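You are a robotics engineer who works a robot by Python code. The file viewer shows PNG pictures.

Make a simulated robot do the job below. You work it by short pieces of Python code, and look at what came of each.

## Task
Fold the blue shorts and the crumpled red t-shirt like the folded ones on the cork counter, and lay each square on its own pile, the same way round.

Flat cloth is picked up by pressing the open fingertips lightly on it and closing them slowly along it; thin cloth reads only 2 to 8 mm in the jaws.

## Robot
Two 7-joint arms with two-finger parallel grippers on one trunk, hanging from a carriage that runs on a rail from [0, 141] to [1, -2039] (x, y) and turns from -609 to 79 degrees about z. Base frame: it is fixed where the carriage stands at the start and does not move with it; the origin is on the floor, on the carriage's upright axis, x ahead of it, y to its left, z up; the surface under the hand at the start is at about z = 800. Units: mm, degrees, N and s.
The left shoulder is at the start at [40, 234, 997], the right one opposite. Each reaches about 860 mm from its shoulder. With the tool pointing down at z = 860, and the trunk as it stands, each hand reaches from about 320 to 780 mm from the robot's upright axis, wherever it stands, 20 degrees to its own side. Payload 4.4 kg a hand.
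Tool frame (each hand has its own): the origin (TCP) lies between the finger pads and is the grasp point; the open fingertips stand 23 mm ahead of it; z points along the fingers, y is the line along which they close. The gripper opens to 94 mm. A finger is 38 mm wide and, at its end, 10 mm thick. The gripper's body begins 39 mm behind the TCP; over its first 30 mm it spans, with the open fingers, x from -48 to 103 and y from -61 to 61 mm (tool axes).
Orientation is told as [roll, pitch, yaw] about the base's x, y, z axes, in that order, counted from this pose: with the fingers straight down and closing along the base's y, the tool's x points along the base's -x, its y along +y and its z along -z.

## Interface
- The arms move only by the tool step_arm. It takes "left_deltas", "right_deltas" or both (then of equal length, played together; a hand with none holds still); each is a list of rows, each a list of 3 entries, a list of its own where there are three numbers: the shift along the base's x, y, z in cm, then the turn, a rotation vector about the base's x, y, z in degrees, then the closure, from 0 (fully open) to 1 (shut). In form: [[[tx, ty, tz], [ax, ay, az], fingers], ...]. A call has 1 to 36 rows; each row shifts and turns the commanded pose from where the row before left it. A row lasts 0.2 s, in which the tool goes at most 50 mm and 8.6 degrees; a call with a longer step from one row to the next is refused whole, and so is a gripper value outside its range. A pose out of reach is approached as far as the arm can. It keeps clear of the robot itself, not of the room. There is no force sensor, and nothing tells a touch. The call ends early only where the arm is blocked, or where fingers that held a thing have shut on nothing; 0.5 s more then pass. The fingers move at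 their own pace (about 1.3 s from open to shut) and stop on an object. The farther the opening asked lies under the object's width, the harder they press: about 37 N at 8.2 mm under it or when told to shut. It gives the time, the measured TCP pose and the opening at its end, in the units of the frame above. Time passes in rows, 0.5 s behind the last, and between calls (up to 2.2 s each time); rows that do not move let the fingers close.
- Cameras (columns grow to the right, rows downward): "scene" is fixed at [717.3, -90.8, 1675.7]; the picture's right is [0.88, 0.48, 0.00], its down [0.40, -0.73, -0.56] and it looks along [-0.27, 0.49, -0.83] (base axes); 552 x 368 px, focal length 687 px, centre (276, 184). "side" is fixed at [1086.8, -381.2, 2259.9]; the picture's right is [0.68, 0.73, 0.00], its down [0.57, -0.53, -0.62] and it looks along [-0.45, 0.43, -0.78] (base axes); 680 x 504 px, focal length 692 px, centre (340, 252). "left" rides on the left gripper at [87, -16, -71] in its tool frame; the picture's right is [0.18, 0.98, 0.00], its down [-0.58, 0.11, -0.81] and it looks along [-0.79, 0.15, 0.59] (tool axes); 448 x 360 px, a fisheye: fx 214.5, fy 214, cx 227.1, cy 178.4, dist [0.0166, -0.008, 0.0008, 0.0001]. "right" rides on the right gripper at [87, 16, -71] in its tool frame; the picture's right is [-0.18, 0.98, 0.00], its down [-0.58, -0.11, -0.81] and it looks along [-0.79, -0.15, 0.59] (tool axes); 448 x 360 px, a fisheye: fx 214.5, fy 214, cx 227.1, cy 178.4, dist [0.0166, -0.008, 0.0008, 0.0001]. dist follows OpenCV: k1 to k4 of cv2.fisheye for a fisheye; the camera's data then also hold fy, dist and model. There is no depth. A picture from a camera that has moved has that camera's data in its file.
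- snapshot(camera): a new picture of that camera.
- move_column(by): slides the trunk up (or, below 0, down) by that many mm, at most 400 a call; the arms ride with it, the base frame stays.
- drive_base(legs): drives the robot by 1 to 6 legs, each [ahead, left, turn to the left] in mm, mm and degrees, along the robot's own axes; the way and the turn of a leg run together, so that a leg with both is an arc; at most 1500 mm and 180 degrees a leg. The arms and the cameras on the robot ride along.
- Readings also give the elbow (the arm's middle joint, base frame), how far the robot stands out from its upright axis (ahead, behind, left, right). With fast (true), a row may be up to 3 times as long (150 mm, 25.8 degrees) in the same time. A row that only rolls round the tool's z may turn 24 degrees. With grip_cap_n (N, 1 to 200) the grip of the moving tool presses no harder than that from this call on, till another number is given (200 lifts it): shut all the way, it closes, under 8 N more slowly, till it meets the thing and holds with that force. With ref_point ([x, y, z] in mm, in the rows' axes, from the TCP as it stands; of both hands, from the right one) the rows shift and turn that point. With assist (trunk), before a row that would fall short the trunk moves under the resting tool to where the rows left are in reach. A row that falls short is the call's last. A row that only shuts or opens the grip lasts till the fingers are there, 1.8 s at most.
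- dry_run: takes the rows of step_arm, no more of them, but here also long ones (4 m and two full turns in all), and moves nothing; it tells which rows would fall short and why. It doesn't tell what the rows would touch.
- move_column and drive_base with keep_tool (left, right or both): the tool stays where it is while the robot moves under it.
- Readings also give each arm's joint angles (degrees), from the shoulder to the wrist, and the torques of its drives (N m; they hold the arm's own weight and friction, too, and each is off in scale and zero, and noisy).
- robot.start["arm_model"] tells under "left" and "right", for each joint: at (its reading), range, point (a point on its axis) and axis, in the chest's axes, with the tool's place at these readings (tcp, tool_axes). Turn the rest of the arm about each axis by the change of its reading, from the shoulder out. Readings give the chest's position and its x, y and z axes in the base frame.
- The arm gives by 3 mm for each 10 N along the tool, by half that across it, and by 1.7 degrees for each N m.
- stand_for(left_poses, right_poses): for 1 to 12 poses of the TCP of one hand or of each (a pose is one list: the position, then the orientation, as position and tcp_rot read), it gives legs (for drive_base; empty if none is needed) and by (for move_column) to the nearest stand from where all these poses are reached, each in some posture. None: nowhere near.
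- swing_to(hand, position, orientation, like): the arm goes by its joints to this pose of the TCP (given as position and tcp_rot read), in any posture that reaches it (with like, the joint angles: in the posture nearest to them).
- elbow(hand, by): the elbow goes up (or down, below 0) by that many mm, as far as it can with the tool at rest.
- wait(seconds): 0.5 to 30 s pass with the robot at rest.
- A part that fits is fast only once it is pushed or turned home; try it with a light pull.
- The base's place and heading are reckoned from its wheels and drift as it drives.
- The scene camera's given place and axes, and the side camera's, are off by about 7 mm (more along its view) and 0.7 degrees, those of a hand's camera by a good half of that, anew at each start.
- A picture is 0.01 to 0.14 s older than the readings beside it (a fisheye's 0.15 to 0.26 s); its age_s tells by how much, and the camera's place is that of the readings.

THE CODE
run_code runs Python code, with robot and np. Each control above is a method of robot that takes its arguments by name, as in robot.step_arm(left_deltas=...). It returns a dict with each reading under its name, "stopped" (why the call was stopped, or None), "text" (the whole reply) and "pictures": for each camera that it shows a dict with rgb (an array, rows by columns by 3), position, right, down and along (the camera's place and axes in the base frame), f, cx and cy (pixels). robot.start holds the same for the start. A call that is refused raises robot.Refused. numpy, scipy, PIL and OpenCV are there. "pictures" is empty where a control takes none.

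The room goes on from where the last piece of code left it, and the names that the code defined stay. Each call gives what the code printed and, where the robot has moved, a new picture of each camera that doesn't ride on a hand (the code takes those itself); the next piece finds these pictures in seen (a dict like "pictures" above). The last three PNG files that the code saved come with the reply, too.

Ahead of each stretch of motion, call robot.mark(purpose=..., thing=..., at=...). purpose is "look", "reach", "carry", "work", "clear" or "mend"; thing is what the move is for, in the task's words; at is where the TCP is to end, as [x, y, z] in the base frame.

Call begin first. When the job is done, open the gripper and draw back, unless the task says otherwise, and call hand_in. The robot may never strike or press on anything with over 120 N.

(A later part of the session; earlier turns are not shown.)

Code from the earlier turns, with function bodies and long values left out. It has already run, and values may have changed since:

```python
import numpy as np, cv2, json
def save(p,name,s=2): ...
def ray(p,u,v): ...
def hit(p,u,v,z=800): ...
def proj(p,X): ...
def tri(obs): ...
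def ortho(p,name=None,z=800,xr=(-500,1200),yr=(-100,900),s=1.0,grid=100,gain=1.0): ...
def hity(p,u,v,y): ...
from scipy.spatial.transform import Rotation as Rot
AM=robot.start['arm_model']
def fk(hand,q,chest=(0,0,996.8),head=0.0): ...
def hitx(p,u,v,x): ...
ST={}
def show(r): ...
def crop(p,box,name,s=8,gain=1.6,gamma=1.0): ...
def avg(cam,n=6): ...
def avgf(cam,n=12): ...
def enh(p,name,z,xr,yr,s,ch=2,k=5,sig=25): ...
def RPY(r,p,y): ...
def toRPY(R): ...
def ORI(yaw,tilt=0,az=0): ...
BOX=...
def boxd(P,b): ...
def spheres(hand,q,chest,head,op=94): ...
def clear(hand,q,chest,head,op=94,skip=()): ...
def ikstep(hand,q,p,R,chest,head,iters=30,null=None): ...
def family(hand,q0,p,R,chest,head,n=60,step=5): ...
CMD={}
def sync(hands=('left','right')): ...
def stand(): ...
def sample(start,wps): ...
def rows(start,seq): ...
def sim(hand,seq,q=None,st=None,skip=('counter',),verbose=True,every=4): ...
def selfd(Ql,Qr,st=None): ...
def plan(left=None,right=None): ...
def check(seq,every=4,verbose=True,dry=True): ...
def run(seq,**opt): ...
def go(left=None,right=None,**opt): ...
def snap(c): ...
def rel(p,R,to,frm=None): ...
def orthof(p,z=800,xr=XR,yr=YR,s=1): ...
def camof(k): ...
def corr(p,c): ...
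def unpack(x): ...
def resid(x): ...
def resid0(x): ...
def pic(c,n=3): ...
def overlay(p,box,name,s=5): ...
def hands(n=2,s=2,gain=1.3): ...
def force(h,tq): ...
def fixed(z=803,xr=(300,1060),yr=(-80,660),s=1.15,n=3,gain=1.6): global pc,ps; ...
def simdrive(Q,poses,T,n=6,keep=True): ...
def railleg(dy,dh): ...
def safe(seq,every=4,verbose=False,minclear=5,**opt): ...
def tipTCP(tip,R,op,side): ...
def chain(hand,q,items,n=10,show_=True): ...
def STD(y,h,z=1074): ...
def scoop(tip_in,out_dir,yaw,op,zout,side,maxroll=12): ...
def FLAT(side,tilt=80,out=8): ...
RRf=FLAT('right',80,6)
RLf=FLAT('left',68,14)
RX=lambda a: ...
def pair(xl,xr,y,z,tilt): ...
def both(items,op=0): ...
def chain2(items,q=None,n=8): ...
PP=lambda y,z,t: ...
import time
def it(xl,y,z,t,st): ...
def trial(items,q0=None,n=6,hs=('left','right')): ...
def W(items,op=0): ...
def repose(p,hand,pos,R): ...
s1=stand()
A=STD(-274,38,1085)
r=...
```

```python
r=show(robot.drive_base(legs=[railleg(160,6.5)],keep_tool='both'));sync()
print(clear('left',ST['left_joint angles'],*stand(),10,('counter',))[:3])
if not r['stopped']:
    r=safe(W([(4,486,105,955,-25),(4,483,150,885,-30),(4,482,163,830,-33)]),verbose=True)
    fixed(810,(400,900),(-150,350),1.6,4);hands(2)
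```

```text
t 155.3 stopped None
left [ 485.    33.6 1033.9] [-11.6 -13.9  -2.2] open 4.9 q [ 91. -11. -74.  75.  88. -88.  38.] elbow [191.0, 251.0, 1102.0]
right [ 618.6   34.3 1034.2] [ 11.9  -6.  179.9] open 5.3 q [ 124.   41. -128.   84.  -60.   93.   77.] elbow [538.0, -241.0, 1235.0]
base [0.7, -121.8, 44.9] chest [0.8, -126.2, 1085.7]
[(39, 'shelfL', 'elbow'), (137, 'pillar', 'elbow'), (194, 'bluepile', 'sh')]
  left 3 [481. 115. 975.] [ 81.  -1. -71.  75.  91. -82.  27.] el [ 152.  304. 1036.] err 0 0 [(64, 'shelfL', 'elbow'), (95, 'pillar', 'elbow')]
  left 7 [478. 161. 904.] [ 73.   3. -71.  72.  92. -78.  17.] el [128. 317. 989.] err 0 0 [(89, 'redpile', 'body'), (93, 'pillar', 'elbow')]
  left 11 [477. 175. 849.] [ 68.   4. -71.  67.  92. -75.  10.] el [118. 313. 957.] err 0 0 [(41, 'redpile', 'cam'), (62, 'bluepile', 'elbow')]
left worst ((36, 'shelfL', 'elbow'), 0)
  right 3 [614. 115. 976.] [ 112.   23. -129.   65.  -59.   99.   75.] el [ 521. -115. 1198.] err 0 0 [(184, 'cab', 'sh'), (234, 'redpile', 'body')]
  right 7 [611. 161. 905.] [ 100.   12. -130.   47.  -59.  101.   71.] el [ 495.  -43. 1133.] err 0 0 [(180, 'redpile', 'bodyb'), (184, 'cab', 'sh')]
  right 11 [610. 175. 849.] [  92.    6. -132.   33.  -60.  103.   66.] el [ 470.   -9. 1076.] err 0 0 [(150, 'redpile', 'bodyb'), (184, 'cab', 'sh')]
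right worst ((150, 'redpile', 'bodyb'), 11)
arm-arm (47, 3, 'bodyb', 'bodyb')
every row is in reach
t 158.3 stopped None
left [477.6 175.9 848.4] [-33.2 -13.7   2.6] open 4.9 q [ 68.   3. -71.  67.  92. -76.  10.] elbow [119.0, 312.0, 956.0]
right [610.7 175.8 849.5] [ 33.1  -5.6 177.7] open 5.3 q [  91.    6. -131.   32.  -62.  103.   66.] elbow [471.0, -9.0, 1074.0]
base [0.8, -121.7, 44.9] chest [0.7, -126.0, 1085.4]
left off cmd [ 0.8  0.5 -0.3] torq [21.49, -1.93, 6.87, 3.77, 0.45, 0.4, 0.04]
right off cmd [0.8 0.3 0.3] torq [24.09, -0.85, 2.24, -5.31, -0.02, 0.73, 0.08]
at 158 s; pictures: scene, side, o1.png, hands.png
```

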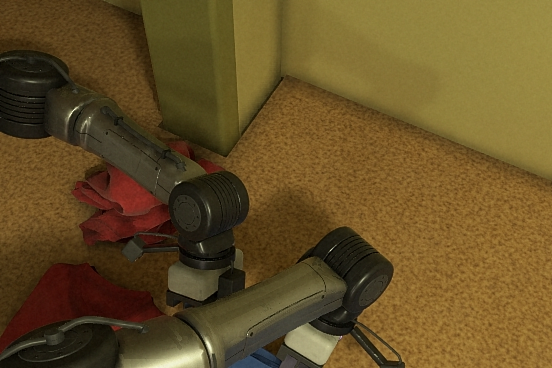

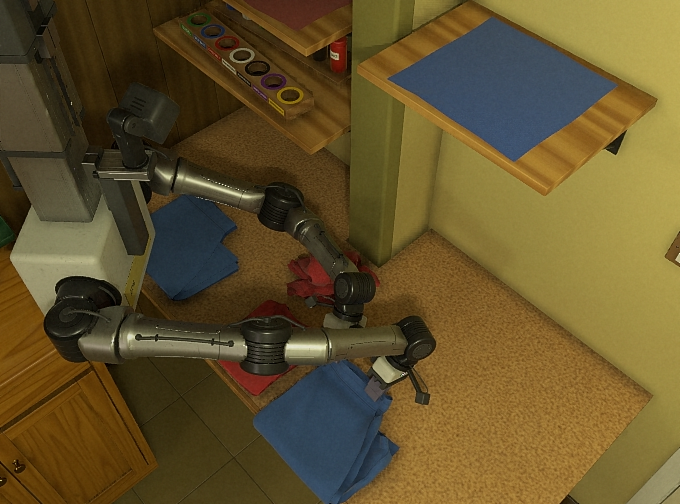

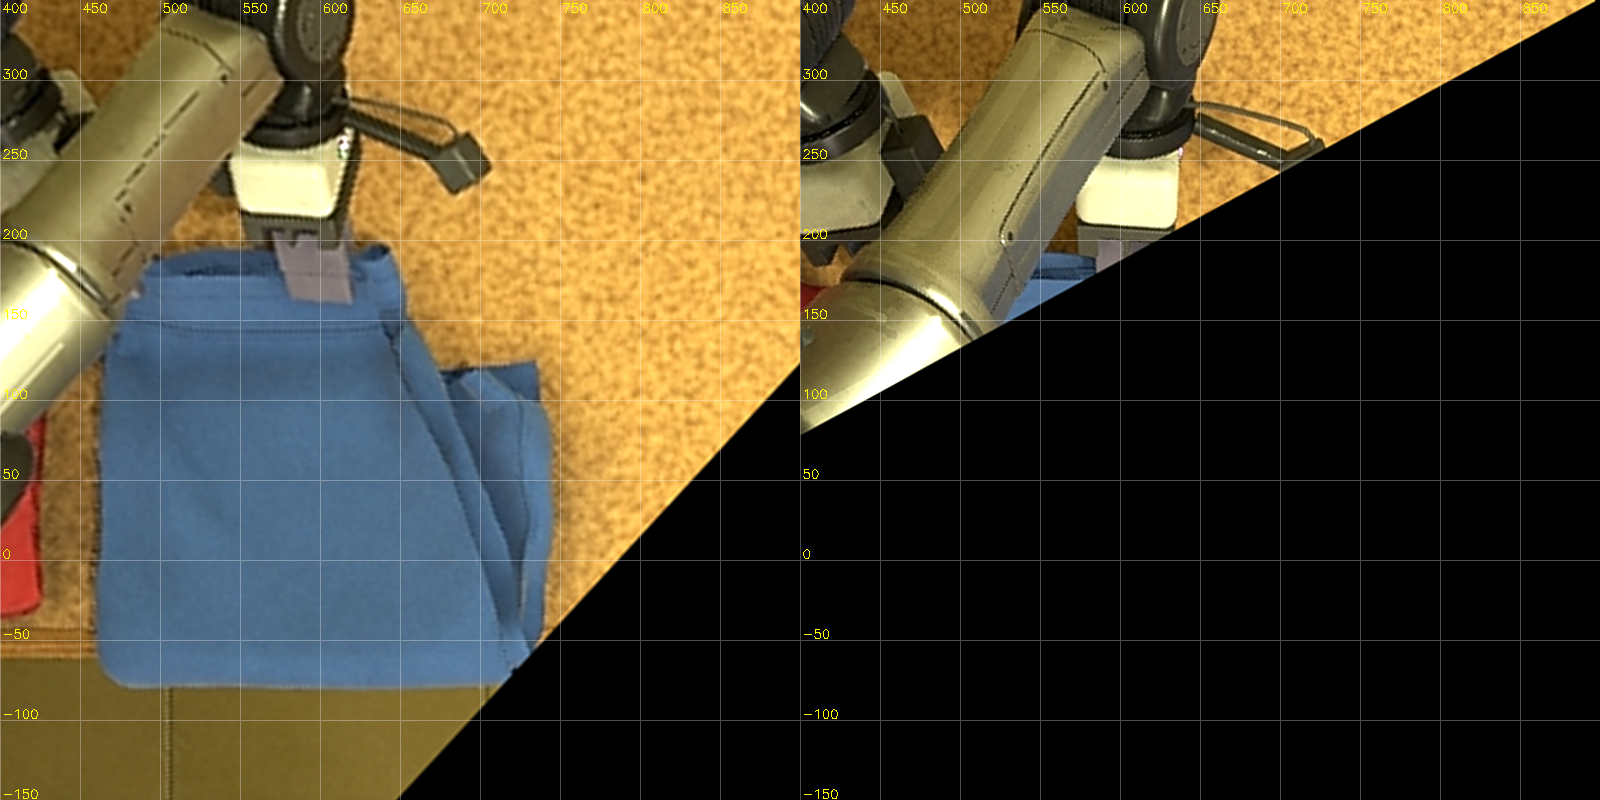

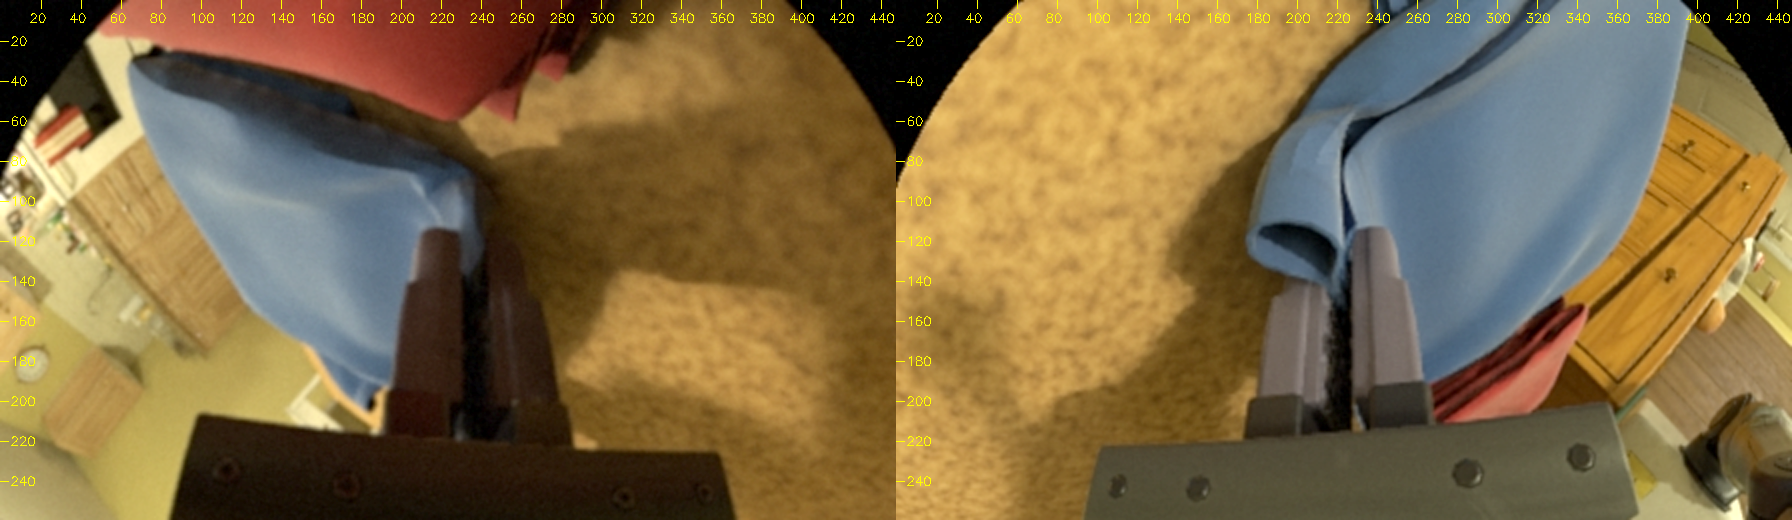

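```python
def cp(xl,y,z,t,st,w=228): return (*pair(xl,xl+w,y,z,t),st)
print(toRPY(RLf),toRPY(FLAT('left',68,14)),toRPY(RRf),toRPY(FLAT('right',80,6)))
# the regrip postures, followed from the present ones
s1=stand();G=STD(-355,35,1085)
Q=chain2([it(482,163,830,-33,s1),it(482,195,880,-20,s1),cp(484,150,950,10,s1,170),cp(484,150,950,10,G,170)]+[cp(484,-120,900,55,G),cp(484,-100,815,68,G),cp(484,-56,812,68,G),cp(484,-70,1000,50,G),cp(484,-70,1120,45,G)])
qg={h:Q[h][-1] for h in Q}
rng=np.random.default_rng(0)
def allpost(h,p,R,st,n=60):
    rg=np.array(AM[h]['range']);out=[]
    for i in range(n):
        q,e,er=ikstep(h,rng.uniform(rg[:,0],rg[:,1]),np.array(p,float),R,*st,80)
        if e<.5 and er<.5 and all(np.abs(q-o).max()>14 for o in out): out.append(q)
    return out
for cz in(1120,1220,1320):
    st=STD(-430,79,cz);e_=cp(-183,9,848,52,st);print('chest',cz)
    for i,h in enumerate(('left','right')):
        for q in sorted(allpost(h,*e_[i],st),key=lambda q:q[2]):
            c=clear(h,q,*st,10,('bluepile',))[0]
            if c[0]>10: print(' ',h,q.round(),fk(h,q,*st)[0][3].round(),c)
```

```text
[ 68.   0. -14.] [ 68.   0. -14.] [ -80.    0. -174.] [ -80.    0. -174.]
left
  start [ 68.   3. -71.  67.  92. -76.  10.] 0 0
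   [477. 203. 901.] [ 76.   5. -74.  70.  87. -81.  15.] el [ 124.  327. 1006.] err 0 (49, 'redpile', 'cam')
   [479. 146. 972.] [ 91.  -4. -84.  78.  74. -91.  30.] el [ 166.  291. 1093.] err 0 (17, 'shelfL', 'elbow')
   [479. 146. 972.] [ 90.  23. -82.  72.  75. -87.   6.] el [ 121.  163. 1088.] err 0 (25, 'shelfL', 'elbow')
   [ 479. -138.  913.] [  91.  -11. -105.   84.   52. -114.   43.] el [ 252.  -13. 1085.] err 0 (117, 'redpile', 'body')
   [ 479. -121.  824.] [  84.  -15. -118.   75.   44. -113.   45.] el [ 257.  -42. 1034.] err 0 (116, 'redpile', 'cam')
   [479. -77. 821.] [  85.  -11. -120.   77.   42. -110.   44.] el [ 248.  -12. 1039.] err 0 (72, 'redpile', 'cam')
   [ 479.  -87. 1015.] [ 101.   -2.  -97.   88.   59. -112.   36.] el [ 225.   34. 1151.] err 0 (76, 'redpile', 'cam')
   [ 479.  -86. 1136.] [ 111.   -1.  -89.   82.   68. -114.   27.] el [ 207.   28. 1218.] err 0 (158, 'cab', 'sh')
right
  start [  92.    6. -131.   33.  -62.  103.   66.] 0 0
   [610. 203. 901.] [  98.   10. -126.   41.  -59.   96.   69.] el [ 486.  -29. 1121.] err 0 (153, 'redpile', 'bodyb')
   [656. 146. 973.] [ 109.   35. -119.   69.  -60.   72.   69.] el [ 550. -181. 1176.] err 0 (184, 'cab', 'sh')
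   [656. 146. 973.] [ 92. -12. -75.  10. -94.  80.  56.] el [ 399. -229. 1105.] err 90 (109, 'pot', 'sh')
   [ 714. -139.  913.] [  52.   17.   -8.   65. -114.   85.   40.] el [ 476. -438.  888.] err 63 (109, 'pot', 'sh')
   [ 714. -121.  824.] [  46.   12.   -2.   55. -107.   73.   21.] el [ 445. -426.  852.] err 0 (109, 'pot', 'sh')
   [714. -77. 821.] [  51.    9.   -4.   46. -108.   70.   18.] el [ 450. -393.  875.] err 0 (109, 'pot', 'sh')
   [ 714.  -88. 1015.] [  67.   13.  -13.   57. -118.   90.   48.] el [ 498. -387.  971.] err 0 (109, 'pot', 'sh')
   [ 714.  -86. 1136.] [  84.   11.  -16.   45. -120.   98.   51.] el [ 508. -365. 1078.] err 0 (109, 'pot', 'sh')
arm-arm (47, 0, 'bodyb', 'bodyb')
arm-arm (47, 0, 'bodyb', 'bodyb')
arm-arm (92, 0, 'bodyb', 'bodyb')
arm-arm (56, 0, 'bodyb', 'body')
arm-arm (82, 0, 'wrist', 'elbow')
arm-arm (34, 0, 'wrist', 'elbow')
arm-arm (44, 0, 'wrist', 'elbow')
arm-arm (110, 0, 'wrist', 'elbow')
arm-arm (109, 0, 'body', 'elbow')
chest 1120
  right [ 103.    1. -133.  125.   24.  -76.   46.] [ 293.  -69. 1185.] (50, 'counter', 'body')
  right [ 100.    4. -129.  125. -157.   78. -139.] [ 313.  -70. 1162.] (50, 'counter', 'body')
  right [  73.   18. -104.  125.   14.  -88.   10.] [ 387. -109. 1008.] (50, 'counter', 'body')
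  right [ 53.  19. -84. 125.   5. -92. -12.] [ 384. -167.  901.] (50, 'counter', 'body')
  right [ 40.  16. -72. 125.  -1. -92. -26.] [ 360. -212.  844.] (50, 'counter', 'body')
  right [ 28.  11. -60. 125.  -7. -91. -41.] [ 319. -260.  798.] (50, 'counter', 'body')
  right [  9.  -5. -42. 125. 163.  86. 112.] [ 203. -349.  756.] (27, 'cab', 'fore')
chest 1220
  right [  90.   -1. -139.  115.   13.  -76.   48.] [ 281.  -63. 1195.] (50, 'counter', 'body')
  right [  54.   19. -100.  115.   -2.  -81.    1.] [ 387. -166. 1004.] (50, 'counter', 'body')
  right [ 22.  15. -65. 115. -13. -76. -35.] [ 335. -302.  882.] (50, 'counter', 'body')
  right [  6.   4. -47. 115. 162.  70. 124.] [ 254. -377.  849.] (50, 'counter', 'body')
  right [  1.  -1. -41. 115. -19. -67. -64.] [ 219. -400.  846.] (46, 'cab', 'fore')
  right [ -2.  -5. -37. 115. 160.  65. 109.] [ 187. -417.  848.] (37, 'cab', 'fore')
chest 1320
  left [ -17.  -19.   23.  118. -155.   52.   50.] [-130. -445.  969.] (32, 'green', 'wrist')
  left [ -16.  -22.   26.  118.   26.  -54. -135.] [-112. -439.  973.] (31, 'green', 'wrist')
  right [  54.   15. -112.  100.   -8.  -71.   15.] [ 362. -164. 1092.] (50, 'counter', 'body')
  right [ 28.  18. -80. 100. 162.  65. 166.] [ 356. -277. 1001.] (50, 'counter', 'body')
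  right [ 20.  16. -71. 100. -20. -62. -24.] [ 338. -314.  979.] (50, 'counter', 'body')
  right [  9.  10. -56. 100. -22. -57. -39.] [ 293. -369.  954.] (50, 'counter', 'body')
  right [  1.   3. -44. 100. 157.  52. 127.] [ 244. -409.  945.] (50, 'counter', 'body')
  right [-14. -22. -17. 100. -16. -40. -98.] [  78. -462.  981.] (50, 'counter', 'body')
at 158 s; pictures: none, as the robot has not moved
```

```python
def CG(xl,y,z,t,ol=0,orr=6,w=228,tl=68,tr=78):
    Rl=RX(t-tl)@FLAT('left',tl,ol);Rr=RX(t-tr)@FLAT('right',tr,orr)
    return (np.array([xl,y,z])-Rl[:,2]*23,Rl),(np.array([xl+w,y,z])-Rr[:,2]*23,Rr)
def best(h,p,R,st,seeds,skip=('bluepile',)):
    out=[]
    for s in seeds:
        for q in family(h,s,p,R,*st,n=40,step=7):
            if q[5]*s[5]>0: out.append((clear(h,q,*st,10,skip)[0],q))
        if out: break
    return out
t0=time.time()
seedL=[np.array([100,0,-120,90,40,-100,40.]),np.array([20,10,-30,100,30,-60,0.]),np.array([60,20,-80,100,20,-90,0.])]
for ol in (5,):
 for hd in (66,79):
  for yb in (-430,-560,-680):
    for cz in (1160,1300,1420):
        st=STD(yb,hd,cz);s=''
        for pose in (CG(-183,9,848,50,ol),CG(-183,300,1090,45,ol)):
            o=[x for x in best('left',*pose[0],st,seedL) if x[0][0]>25]
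            s+=' | '+(f"q3 {sorted(set(int(x[1][2]//10*10) for x in o))}" if o else 'none')
        print(ol,hd,yb,cz,s)
print(time.time()-t0)
```

```text
5 66 -430 1160  | none | q3 [0, 10, 20, 30]
5 66 -430 1300  | none | q3 [0, 10, 20, 30]
5 66 -430 1420  | q3 [0, 10] | q3 [0, 10, 20, 30]
5 66 -560 1160  | none | q3 [-30, -20, -10, 0, 10, 20, 30, 40, 50]
5 66 -560 1300  | none | q3 [-20, -10, 0, 10, 20, 30, 40, 50]
5 66 -560 1420  | q3 [0, 10, 20] | q3 [-150, -140, -30, -20, -10, 0, 10, 20, 30, 40, 50]
5 66 -680 1160  | none | none
5 66 -680 1300  | none | none
5 66 -680 1420  | q3 [-150, -140, -20, -10, 0, 10, 20, 30] | none
5 79 -430 1160  | none | q3 [-20, -10, 0, 10, 20, 30]
5 79 -430 1300  | q3 [10] | q3 [-10, 0, 10, 20, 30]
5 79 -430 1420  | q3 [-10, 0, 10] | q3 [-20, -10, 0, 10, 20, 30, 40]
5 79 -560 1160  | none | q3 [-150, -140, -50, -40, -30, -20, -10, 0, 10, 20, 30, 40, 50, 60, 70]
5 79 -560 1300  | none | q3 [-150, -140, -50, -40, -30, -20, -10, 0, 10, 20, 30, 40, 50, 60]
5 79 -560 1420  | q3 [-20, -10, 0, 10, 20] | q3 [-150, -140, -130, -120, -110, -100, -90, -80, -70, -60, -50, -40, -30, -20, -10, 0, 10, 20, 30, 40, 50, 60, 70]
5 79 -680 1160  | none | none
5 79 -680 1300  | q3 [10, 20, 30, 40] | none
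5 79 -680 1420  | q3 [-150, -140, -130, -40, -30, -20, -10, 0, 10, 20, 30, 40] | none
2.2082700729370117
at 158 s; pictures: none, as the robot has not moved
```

```python
def ride(pose,sa,sb):
    D=Rot.from_euler('z',sb[1]-sa[1],degrees=True).as_matrix()
    return tuple((sb[0]+D@(p-sa[0]),D@R) for p,R in pose[:2])
def cg(xl,y,z,t,st): return (*CG(xl,y,z,t,8,0),st)
s1=stand();G=STD(-320,35,1085);G2=STD(-320,35,1420);Pst=STD(-420,75,1420)
a=cp(484,120,930,15,s1,150);b=ride(a,s1,G)
Q=chain2([it(482,163,830,-33,s1),it(482,190,875,-22,s1),a,(*b,G),cg(484,-150,880,55,G),cg(484,-100,815,68,G),cg(484,-56,812,68,G),(*ride(cg(484,-56,812,68,G),G,G2),G2),(*ride(cg(-183,240,1160,45,Pst),Pst,G2),G2)])
print([x[0].round() for x in b])
mid=ride(cg(-183,240,1160,45,Pst),Pst,G2)
for i,h in enumerate(('left','right')):
    for q in family(h,Q[h][-1],*mid[i],*G2,n=40,step=7)[::3]: print(h,q.round(),fk(h,q,*G2)[0][3].round(),clear(h,q,*G2,10)[0])
```

```text
left
  start [ 68.   3. -71.  67.  92. -76.  10.] 0 0
   [477. 199. 896.] [ 75.   4. -73.  70.  88. -80.  14.] el [123. 326. 999.] err 0 (48, 'redpile', 'cam')
   [479. 114. 952.] [ 90.  -8. -87.  79.  71. -92.  34.] el [ 180.  270. 1089.] err 0 (35, 'shelfL', 'elbow')
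   [ 512. -166.  951.] [ 90.  -8. -87.  79.  71. -92.  34.] el [ 245.   39. 1089.] err 0 (56, 'shelfL', 'elbow')
   [ 481. -169.  893.] [  92.  -22. -109.   72.   62. -114.   49.] el [ 270.  -53. 1085.] err 0 (165, 'cab', 'sh')
   [ 481. -121.  824.] [  84.  -22. -121.   67.   52. -114.   48.] el [ 267.  -52. 1035.] err 1 (120, 'redpile', 'body')
   [481. -77. 821.] [  85.  -18. -122.   70.   51. -112.   48.] el [ 262.  -20. 1040.] err 0 (82, 'redpile', 'body')
   [ 481.  -77. 1156.] [  85.  -18. -122.   70.   51. -112.   48.] el [ 262.  -20. 1375.] err 0 (91, 'redpile', 'cam')
   [ 271.  293. 1176.] [ 113.   52. -145.  111.   29.  -42.   16.] el [ -71.  262. 1492.] err 0 (-20, 'shelfU', 'elbow')
right
  start [  92.    6. -131.   33.  -62.  103.   66.] 0 0
   [610. 199. 896.] [  98.   10. -127.   40.  -60.   97.   69.] el [ 485.  -27. 1116.] err 0 (153, 'redpile', 'bodyb')
   [636. 114. 952.] [ 110.   43. -120.   82.  -63.   64.   73.] el [ 559. -234. 1171.] err 0 (184, 'cab', 'sh')
   [ 668. -193.  952.] [ 110.   43. -120.   82.  -63.   64.   73.] el [ 532. -523. 1171.] err 0 (129, 'pot', 'sh')
   [ 712. -169.  893.] [ 84.  52. -97.  78. -48.  34.  35.] el [ 534. -567. 1055.] err 0 (129, 'pot', 'sh')
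   [ 712. -121.  824.] [ 65.  43. -79.  67. -35.  31.  11.] el [ 522. -525.  966.] err 0 (129, 'pot', 'sh')
   [712. -77. 821.] [ 66.  36. -80.  60. -36.  31.  12.] el [ 522. -481.  962.] err 0 (129, 'pot', 'sh')
   [ 712.  -77. 1156.] [ 66.  36. -80.  60. -36.  31.  12.] el [ 522. -481. 1297.] err 0 (150, 'pot', 'sh')
   [ 448.  144. 1176.] [ 107.  -15. -142.   74.   62.  -34.   15.] el [ 387. -195. 1500.] err 0 (233, 'scenecam', 'elbow')
arm-arm (47, 0, 'bodyb', 'bodyb')
arm-arm (47, 0, 'bodyb', 'bodyb')
arm-arm (72, 0, 'bodyb', 'bodyb')
arm-arm (72, 0, 'bodyb', 'bodyb')
arm-arm (126, 0, 'wrist', 'fore')
arm-arm (119, 0, 'wrist', 'fore')
arm-arm (119, 0, 'wrist', 'fore')
arm-arm (119, 0, 'wrist', 'fore')
arm-arm (132, 0, 'bodyb', 'bodyb')
[array([ 512., -166.,  951.]), array([ 668., -193.,  952.])]
left [  29.  -12.   28.  111.   -5.  -89. -113.] [ 100.  -40. 1109.] (0, 'shelfL', 'cam')
left [  24.   -1.   19.  111.    2.  -90. -100.] [ 4.600e+01 -1.000e+00  1.091e+03] (0, 'shelfL', 'cam')
left [ 22.  10.   9. 111.   9. -88. -87.] [  -6.   45. 1089.] (0, 'shelfL', 'cam')
left [ 21.  21.  -0. 111.  16. -85. -74.] [ -55.   93. 1104.] (0, 'shelfL', 'cam')
left [ 22.  33. -10. 111.  22. -81. -62.] [ -95.  141. 1136.] (0, 'shelfL', 'cam')
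left [ 26.  43. -22. 111.  27. -76. -51.] [-123.  183. 1179.] (0, 'shelfL', 'cam')
left [ 33.  52. -35. 111.  30. -71. -40.] [-138.  215. 1226.] (0, 'shelfL', 'cam')
left [ 42.  58. -50. 111.  32. -66. -32.] [-143.  237. 1270.] (0, 'shelfL', 'cam')
left [ 53.  61. -65. 111.  33. -62. -25.] [-142.  251. 1309.] (0, 'shelfL', 'cam')
left [ 65.  63. -80. 111.  34. -58. -18.] [-137.  261. 1342.] (0, 'shelfL', 'cam')
left [ 77.  63. -96. 111.  34. -55. -12.] [-130.  267. 1374.] (-4, 'shelfU', 'elbow')
left [  89.   62. -111.  111.   33.  -51.   -6.] [-118.  270. 1407.] (-23, 'shelfU', 'elbow')
left [ 101.   59. -126.  111.   32.  -47.    2.] [-103.  270. 1442.] (-22, 'shelfU', 'elbow')
left [ 110.   54. -140.  111.   30.  -43.   12.] [ -80.  265. 1479.] (-22, 'shelfU', 'elbow')
right [ 39. -22. -28.  74. -13. -75. -71.] [ 272. -229. 1169.] (248, 'shelfL', 'bodyb')
right [ 44. -14. -39.  74.  -3. -76. -61.] [ 321. -246. 1178.] (248, 'shelfL', 'bodyb')
right [ 50.  -8. -52.  74.   7. -76. -50.] [ 366. -258. 1200.] (248, 'shelfL', 'bodyb')
right [ 58.  -3. -64.  74.  16. -74. -40.] [ 404. -264. 1234.] (248, 'shelfL', 'bodyb')
right [ 66.  -0. -77.  74.  26. -70. -30.] [ 432. -265. 1276.] (248, 'shelfL', 'bodyb')
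right [ 75.   1. -90.  74.  34. -65. -20.] [ 449. -260. 1324.] (248, 'shelfL', 'bodyb')
right [  84.   -0. -103.   74.   42.  -59.  -11.] [ 453. -250. 1373.] (248, 'shelfL', 'bodyb')
right [  92.   -3. -117.   74.   49.  -51.   -2.] [ 444. -235. 1422.] (248, 'shelfL', 'bodyb')
right [ 100.   -8. -129.   74.   56.  -43.    6.] [ 421. -216. 1466.] (248, 'shelfL', 'bodyb')
right [ 107.  -15. -142.   74.   62.  -34.   15.] [ 387. -195. 1500.] (248, 'shelfL', 'bodyb')
at 158 s; pictures: none, as the robot has not moved
```

```python
robot.mark(purpose='clear',thing='blue shorts',at=[545,190,915])
a=pair(482,607.5,163,830,-33);b=pair(482,609,188,836,-28);c=pair(484,630,185,895,-5)
seq=plan(left=[(1,None,None,30),(3,b[0][0],b[0][1],34),(4,c[0][0],c[0][1],50)],right=[(1,None,None,30),(3,b[1][0],b[1][1],34),(4,c[1][0],c[1][1],50)])
r=safe(seq)
if r:
    robot.mark(purpose='reach',thing='blue shorts',at=[598,-78,821])
    r=show(robot.drive_base(legs=[railleg(-205,-10)]));sync()
    fixed(812,(400,850),(-150,300),1.8,4);hands(2)
```

```text
left worst ((41, 'redpile', 'cam'), 0)
right worst ((150, 'redpile', 'bodyb'), 0)
arm-arm (47, 0, 'bodyb', 'bodyb')
every row is in reach
t 161.5 stopped None
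left [479.  186.8 917.4] [ -4.5 -13.2  -4.1] open 50.0 q [ 82.   2. -80.  75.  79. -83.  22.] elbow [140.0, 319.0, 1040.0]
right [633.2 186.4 917. ] [   5.2   -6.2 -179.3] open 50.3 q [ 102.   21. -122.   54.  -60.   82.   70.] elbow [523.0, -92.0, 1146.0]
base [0.8, -121.7, 44.9] chest [0.7, -126.1, 1085.5]
left off cmd [ 0.2 -0.4  0.1] torq [21.41, -0.49, 8.19, 1.19, -0.02, 0.3, 0.01]
right off cmd [ 0.8 -0.6 -0.8] torq [23.69, -0.75, 5.31, -3.88, 0.13, 0.1, -0.03]
t 163.6 stopped None
left [ 525.1 -106.2  917.5] [ -4.5 -13.2 -14.2] open 50.0 q [ 82.   2. -80.  75.  79. -83.  22.] elbow [214.0, 84.0, 1040.0]
right [ 676.6 -132.9  917.4] [  5.1  -6.2 170.6] open 50.3 q [ 102.   21. -122.   55.  -60.   82.   70.] elbow [521.0, -389.0, 1147.0]
base [-0.7, -330.0, 34.9] chest [0.4, -330.6, 1085.6]
at 164 s; pictures: scene, side, o1.png, hands.png
```

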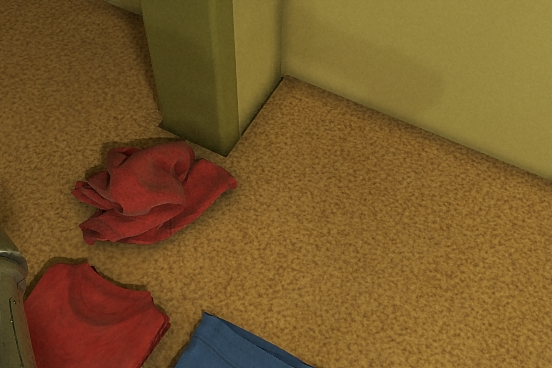

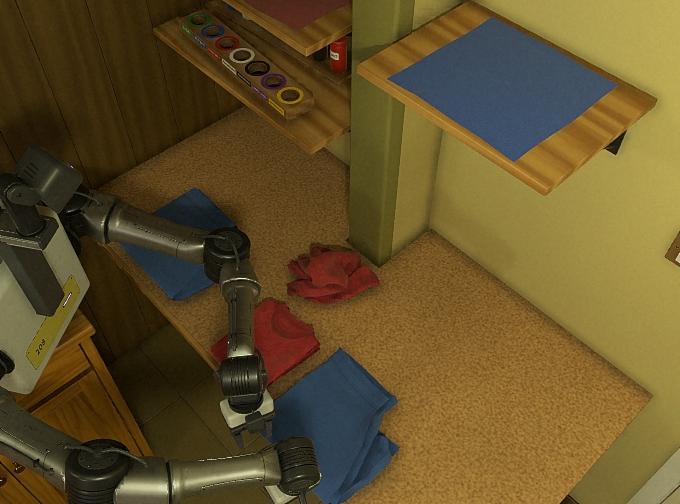

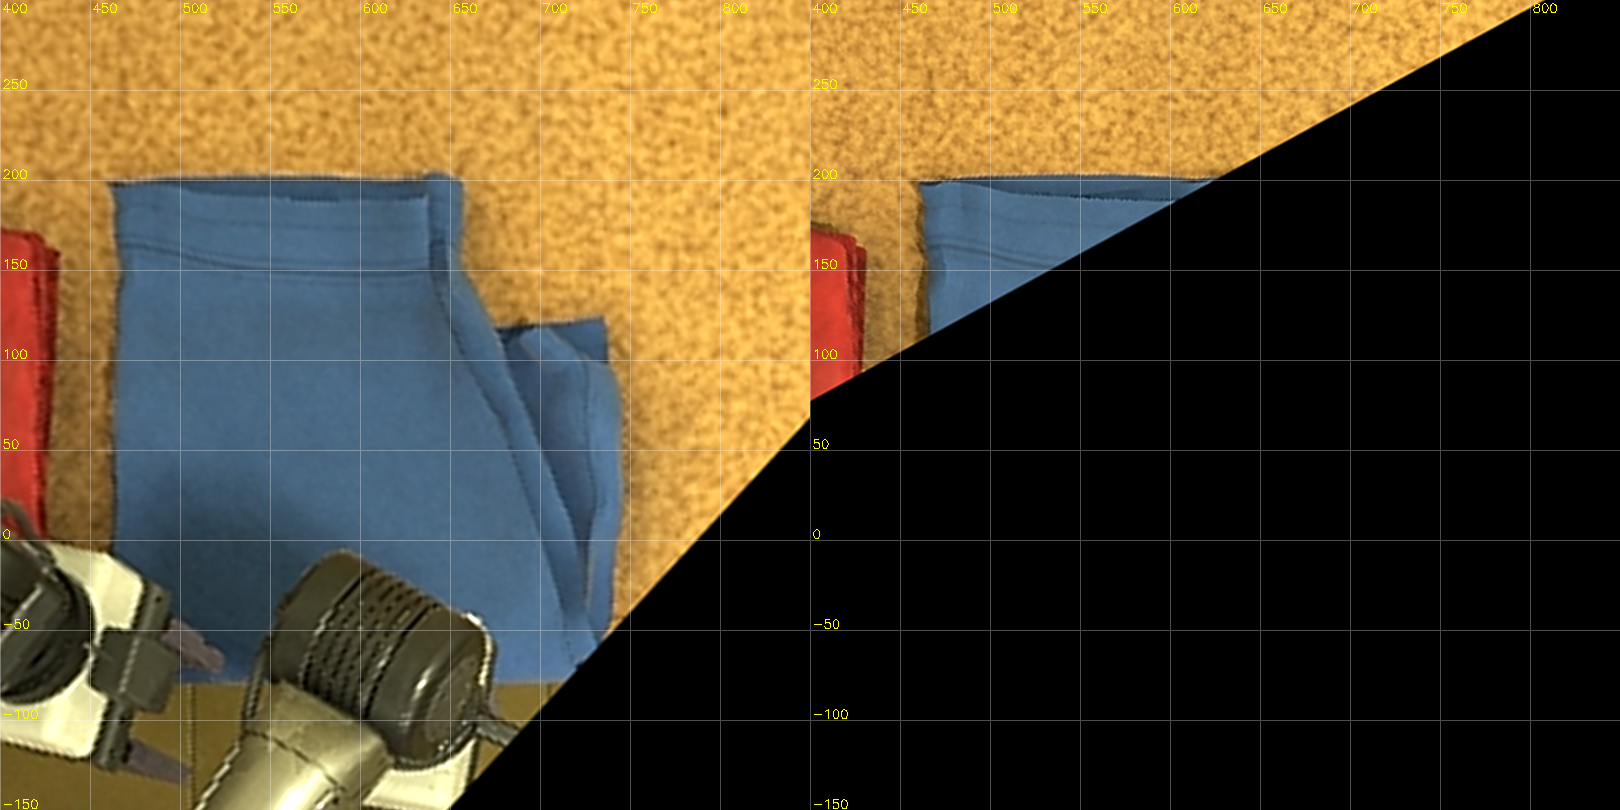

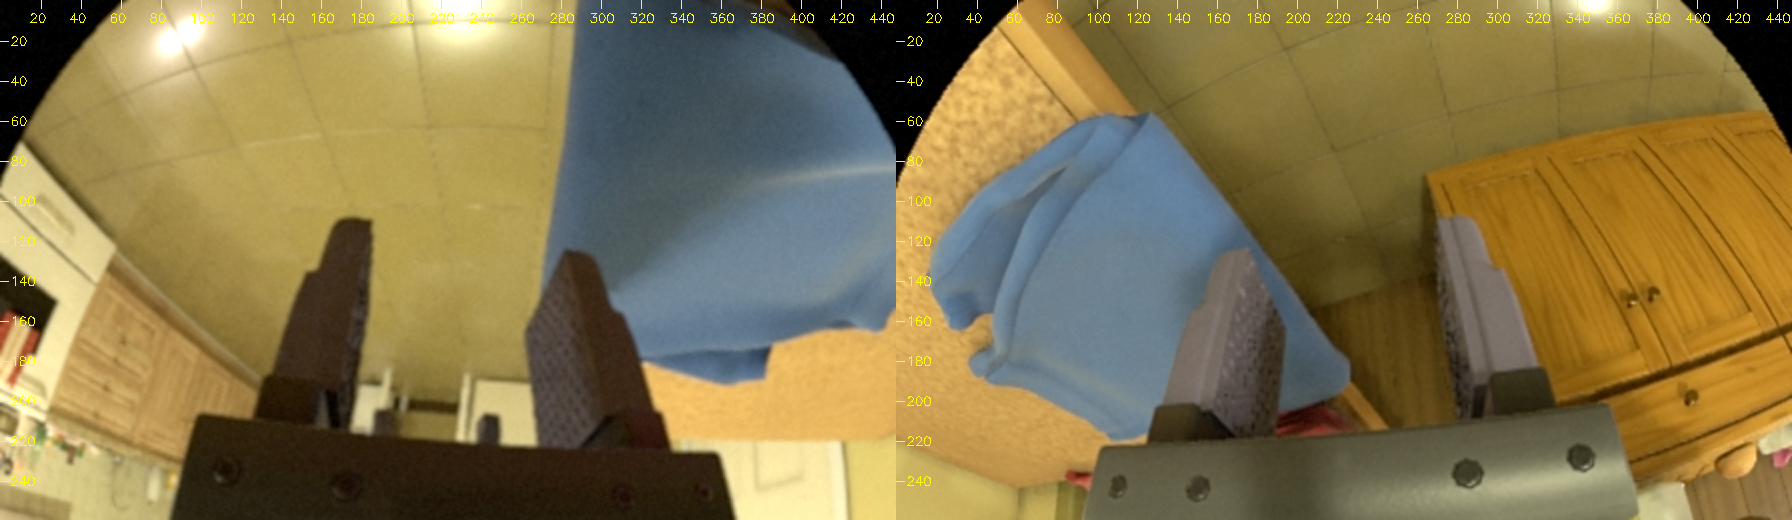

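```python
pr=pic('right',3)
for uv in((127,56),(108,57),(222,182),(226,196),(170,110)): print(uv,hit(pr,*uv,812).round(),hit(pr,*uv,822).round())
def CC(items,op=0,**k):
    L=[];R_=[]
    for i in items:
        a,b=CG(*i[1:5],8,0,**k);o=i[5] if len(i)>5 else op;L.append((i[0],a[0],a[1],o));R_.append((i[0],b[0],b[1],o))
    return plan(left=L,right=R_)
seq=CC([(7,484,-125,865,48,60),(4,484,-92,815,66,64)])
r=safe(seq,verbose=True,skip=())
if r: hands(3)
```

```text
(127, 56) [721. -73. 812.] [724. -78. 822.]
(108, 57) [730. -59. 812.] [732. -65. 822.]
(222, 182) [487. -71. 812.] [504. -76. 822.]
(226, 196) [436. -60. 812.] [456. -66. 822.]
(170, 110) [649. -75. 812.] [656. -80. 822.]
  left 3 [ 496. -130.  901.] [ 88.  -6. -95.  81.  66. -97.  41.] el [ 241.   40. 1073.] err 0 0 [(147, 'redpile', 'cam'), (163, 'counter', 'cam')]
  left 7 [ 481. -138.  868.] [  89.  -16. -109.   75.   59. -111.   49.] el [ 264.  -25. 1069.] err 0 0 [(146, 'redpile', 'body'), (148, 'counter', 'body')]
  left 10 [ 481. -113.  824.] [  85.  -20. -120.   70.   53. -112.   49.] el [ 266.  -45. 1042.] err 0 0 [(104, 'counter', 'body'), (112, 'redpile', 'body')]
left worst ((104, 'counter', 'body'), 10)
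  right 3 [ 700. -139.  901.] [  99.   36. -114.   69.  -61.   54.   62.] el [ 541. -482. 1121.] err 0 0 [(123, 'pot', 'sh'), (169, 'counter', 'body')]
  right 7 [ 712. -138.  868.] [ 82.  44. -97.  72. -51.  34.  37.] el [ 539. -533. 1043.] err 0 0 [(123, 'pot', 'sh'), (149, 'counter', 'body')]
  right 10 [ 712. -113.  824.] [ 66.  40. -80.  64. -40.  31.  16.] el [ 524. -517.  968.] err 0 0 [(105, 'counter', 'body'), (123, 'pot', 'sh')]
right worst ((105, 'counter', 'body'), 10)
arm-arm (75, 0, 'bodyb', 'bodyb')
every row is in reach
t 167.1 stopped None
left [ 481.4 -112.2  824.4] [66.  -0.3 -8.1] open 62.4 q [  86.  -20. -121.   70.   54. -112.   49.] elbow [266.0, -45.0, 1044.0]
right [ 712.5 -113.1  824.5] [ -65.8    0.  -179.8] open 64.3 q [ 67.  40. -80.  64. -41.  32.  17.] elbow [524.0, -517.0, 966.0]
base [-0.7, -330.3, 34.9] chest [0.3, -331.1, 1082.0]
left off cmd [0.4 0.6 0.1] torq [18.53, -0.88, 5.84, -1.83, -0.67, -0.65, 0.0]
right off cmd [ 0.5 -0.1  0.1] torq [21.17, 2.86, 7.55, 0.89, 0.52, -0.28, 0.02]
at 167 s; pictures: scene, side, hands.png
```

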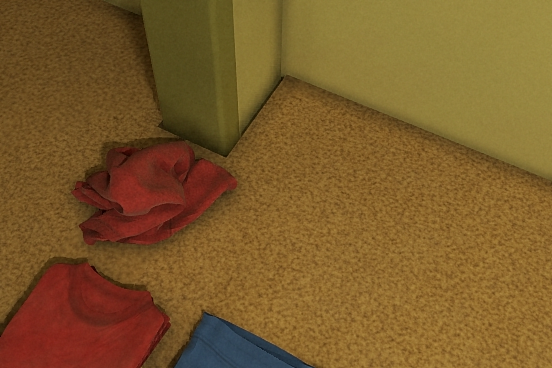

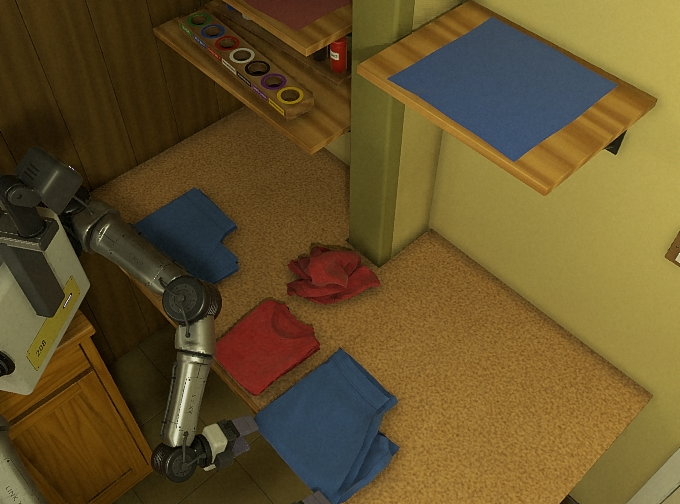

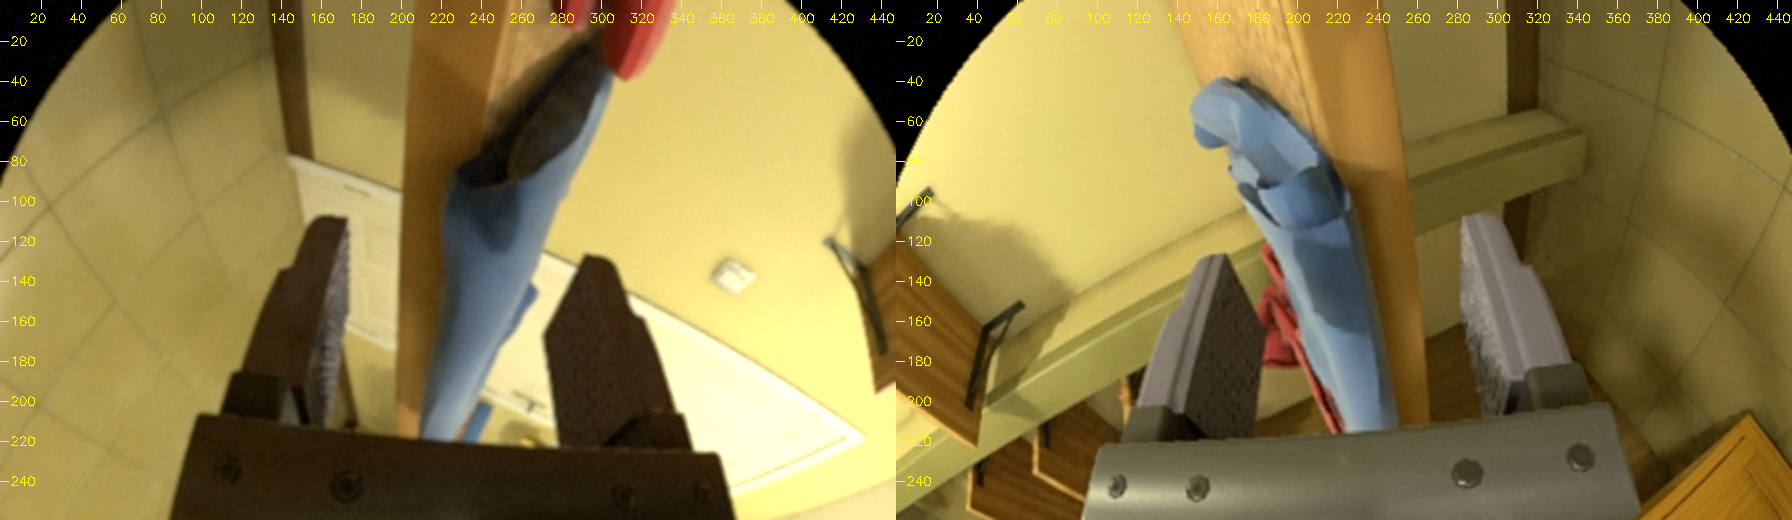

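```python
WW=224
r=safe(CC([(4,485,-56,811,68,58),(2,485,-55,814,68,26),(1,485,-55,814,68,0),(2,485,-55,814,68,0)],w=WW))
if r: hands(2)
```

```text
left worst ((82, 'redpile', 'body'), 3)
right worst ((121, 'pot', 'sh'), 0)
arm-arm (116, 4, 'wrist', 'fore')
every row is in reach
t 170.1 stopped None
left [482.5 -75.4 822.8] [68.  -0.1 -8.1] open 7.7 q [  87.  -17. -123.   71.   52. -110.   49.] elbow [262.0, -26.0, 1050.0]
right [709.6 -76.  823.1] [ -68.     0.2 -179.8] open 9.2 q [ 66.  34. -77.  59. -40.  32.  14.] elbow [520.0, -482.0, 958.0]
base [-0.7, -330.3, 34.9] chest [0.3, -331.1, 1086.7]
left off cmd [0.5 0.7 0.2] torq [18.89, -0.48, 5.63, -1.6, -0.5, -0.67, 0.02]
right off cmd [0.6 0.3 0.5] torq [21.5, 3.56, 7.04, 0.86, 0.54, -0.27, 0.0]
at 170 s; pictures: scene, side, hands.png
```

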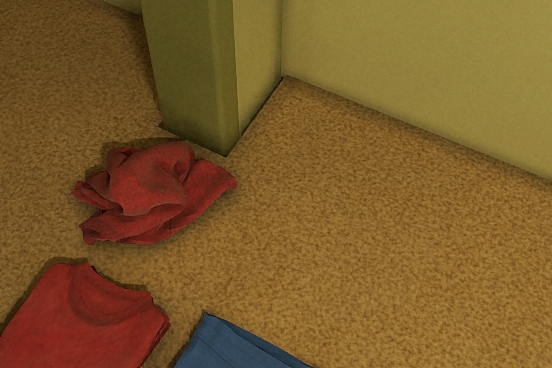

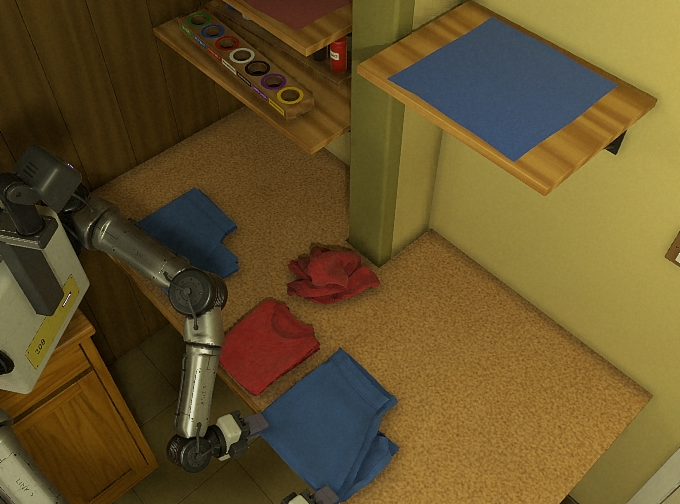

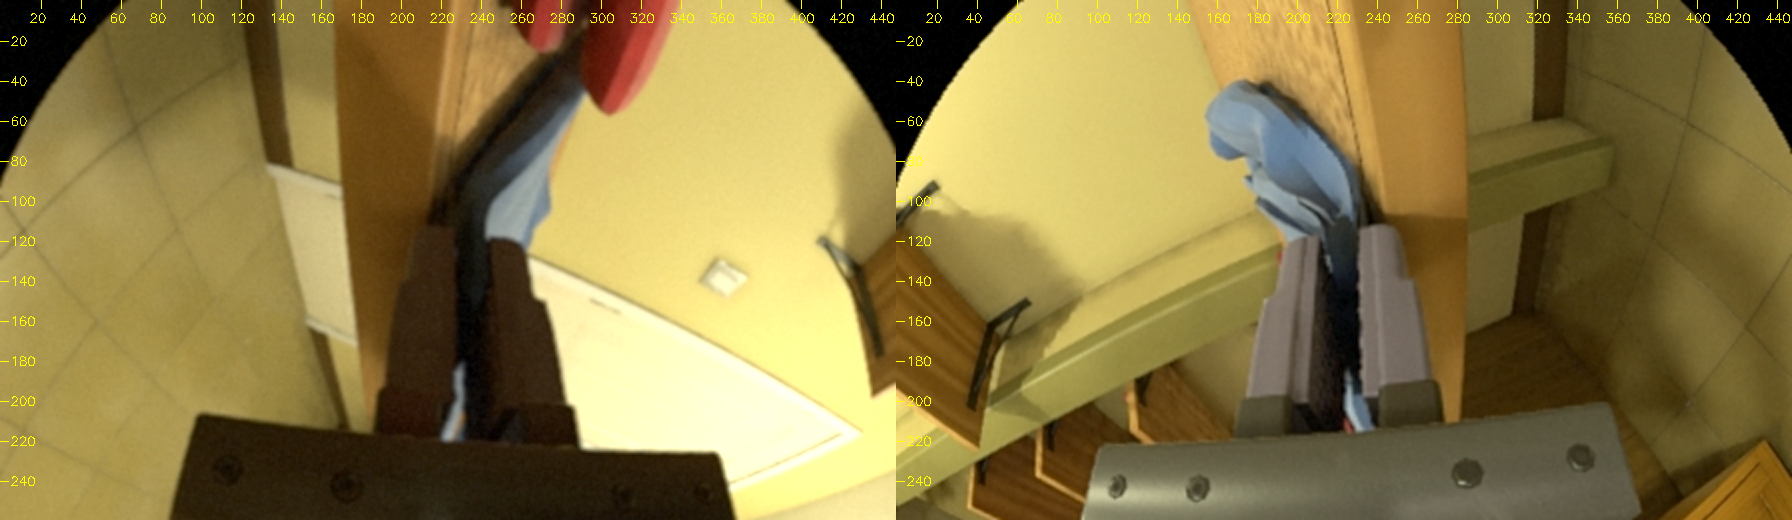

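```python
def cg(xl,y,z,t,st): return (*CG(xl,y,z,t,8,0,w=WW),st)
G=stand();G2=(G[0]+[0,0,340],G[1]);Pst=STD(-420,75,G2[0][2])
mid=ride(cg(-183,150,1165,45,Pst),Pst,G2);print([m[0].round() for m in mid])
Q=chain2([cg(485,-55,814,68,G),(*ride(cg(485,-55,814,68,G),G,G2),G2),(*mid,G2)])
fam={}
for i,h in enumerate(('left','right')):
    fam[h]=family(h,Q[h][-1],*mid[i],*G2,n=40,step=7)
    for q in fam[h][::3]: print(h,q.round(),fk(h,q,*G2)[0][3].round(),clear(h,q,*G2,10)[0])
qq={'left':min(fam['left'],key=lambda q:abs(q[2]+2)),'right':Q['right'][-1]}
chain2([(*mid,G2),cg(-183,150,1165,45,Pst),cg(-183,295,1095,50,Pst),cg(-183,150,960,52,Pst),cg(-183,9,848,52,Pst),cg(-183,-40,860,52,Pst)],qq);
```

```text
[array([ 215.,  212., 1181.]), array([ 389.,   66., 1181.])]
left
  start [  87.  -17. -123.   71.   52. -110.   49.] 0 0
   [ 482.  -76. 1163.] [  87.  -17. -123.   71.   52. -110.   49.] el [ 262.  -26. 1390.] err 0 (91, 'redpile', 'cam')
   [ 215.  212. 1181.] [ 114.   58. -146.  128.   21.  -54.   21.] el [-111.  255. 1488.] err 0 (-10, 'shelfU', 'elbow')
right
  start [ 65.  34. -77.  59. -40.  31.  14.] 0 0
   [ 709.  -76. 1163.] [ 65.  34. -77.  59. -40.  31.  14.] el [ 520. -482. 1298.] err 0 (145, 'pot', 'sh')
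   [ 389.   66. 1181.] [ 131.  -22. -146.   98.  164.   11.  -64.] el [ 299. -214. 1631.] err 117 (228, 'shelfU', 'body')
arm-arm (115, 0, 'wrist', 'fore')
arm-arm (115, 0, 'wrist', 'fore')
arm-arm (83, 0, 'bodyb', 'fing')
left [  15.   -8.   21.  128.    1.  -96. -104.] [  24.  -79. 1074.] (80, 'shelfL', 'cam')
left [ 11.   4.  13. 128.   7. -95. -90.] [ -33.  -32. 1067.] (80, 'shelfL', 'cam')
left [  9.  16.   5. 128.  13. -92. -77.] [ -87.   21. 1077.] (80, 'shelfL', 'cam')
left [  9.  28.  -3. 128.  18. -89. -63.] [-132.   76. 1106.] (80, 'shelfL', 'cam')
left [ 11.  40. -12. 128.  22. -84. -50.] [-166.  128. 1149.] (80, 'shelfL', 'cam')
left [ 16.  51. -23. 128.  24. -79. -38.] [-185.  172. 1200.] (80, 'shelfL', 'cam')
left [ 25.  60. -36. 128.  26. -75. -28.] [-191.  203. 1250.] (65, 'shelfL', 'elbow')
left [ 36.  65. -51. 128.  26. -71. -20.] [-190.  223. 1291.] (50, 'shelfL', 'elbow')
left [ 48.  68. -66. 128.  26. -68. -14.] [-185.  236. 1325.] (53, 'shelfL', 'elbow')
left [ 61.  69. -81. 128.  26. -66.  -9.] [-178.  244. 1353.] (26, 'shelfU', 'elbow')
left [ 74.  69. -97. 128.  26. -63.  -3.] [-169.  250. 1379.] (4, 'shelfU', 'elbow')
left [  87.   68. -112.  128.   25.  -61.    2.] [-158.  255. 1407.] (-9, 'shelfU', 'elbow')
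left [ 100.   66. -127.  128.   24.  -58.    9.] [-143.  257. 1438.] (-11, 'shelfU', 'elbow')
left [ 111.   61. -141.  128.   22.  -55.   17.] [-121.  256. 1474.] (-11, 'shelfU', 'elbow')
left
  start [  9.  28.  -3. 128.  18. -89. -63.] 0 0
   [-186.  134. 1181.] [  9.  28.  -3. 128.  18. -89. -63.] el [-364. -194. 1106.] err 0 (-31, 'wall2', 'elbow')
   [-186.  278. 1110.] [ 21.  25.  -8.  95.  15. -63. -71.] el [-325. -135. 1119.] err 0 (-27, 'wall2', 'elbow')
   [-186.  132.  974.] [ -6.  20.  -6. 104.   1. -46. -65.] el [-337. -294. 1072.] err 0 (-5, 'wall2', 'elbow')
   [-186.   -9.  862.] [-24.  10.  -3. 100. -13. -24. -62.] el [-307. -424. 1077.] err 0 (-2, 'wall2', 'elbow')
   [-186.  -58.  874.] [-32.   7.  -2. 106. -15. -23. -62.] el [-305. -472. 1094.] err 0 (25, 'wall2', 'elbow')
right
  start [ 131.  -22. -146.   98.  164.   11.  -64.] 117 28
   [  41.  134. 1181.] [ 131.  -22. -146.   98.  164.   11.  -64.] el [ 153. -138. 1631.] err 117 (197, 'shelfU', 'body')
   [  41.  277. 1110.] [  86.  -20. -141.   40. -111.   29.  172.] el [ 182.  -73. 1378.] err 128 (31, 'shelfL', 'fing')
   [ 41. 132. 974.] [  58.    1. -101.   71. -164.   56.  172.] el [ 298. -133. 1221.] err 10 (72, 'shelfL', 'body')
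   [ 41.  -9. 862.] [  46.    5. -105.   75. -164.   57.  172.] el [ 311. -188. 1160.] err 23 (67, 'bluepile', 'body')
   [ 41. -58. 874.] [  45.   10. -105.   87. -164.   64.  172.] el [ 335. -202. 1155.] err 27 (71, 'cab', 'body')
arm-arm (83, 0, 'bodyb', 'fing')
arm-arm (83, 0, 'bodyb', 'fing')
arm-arm (125, 0, 'bodyb', 'bodyb')
arm-arm (130, 0, 'bodyb', 'bodyb')
arm-arm (135, 0, 'bodyb', 'bodyb')
arm-arm (136, 0, 'bodyb', 'bodyb')
at 170 s; pictures: none, as the robot has not moved
```

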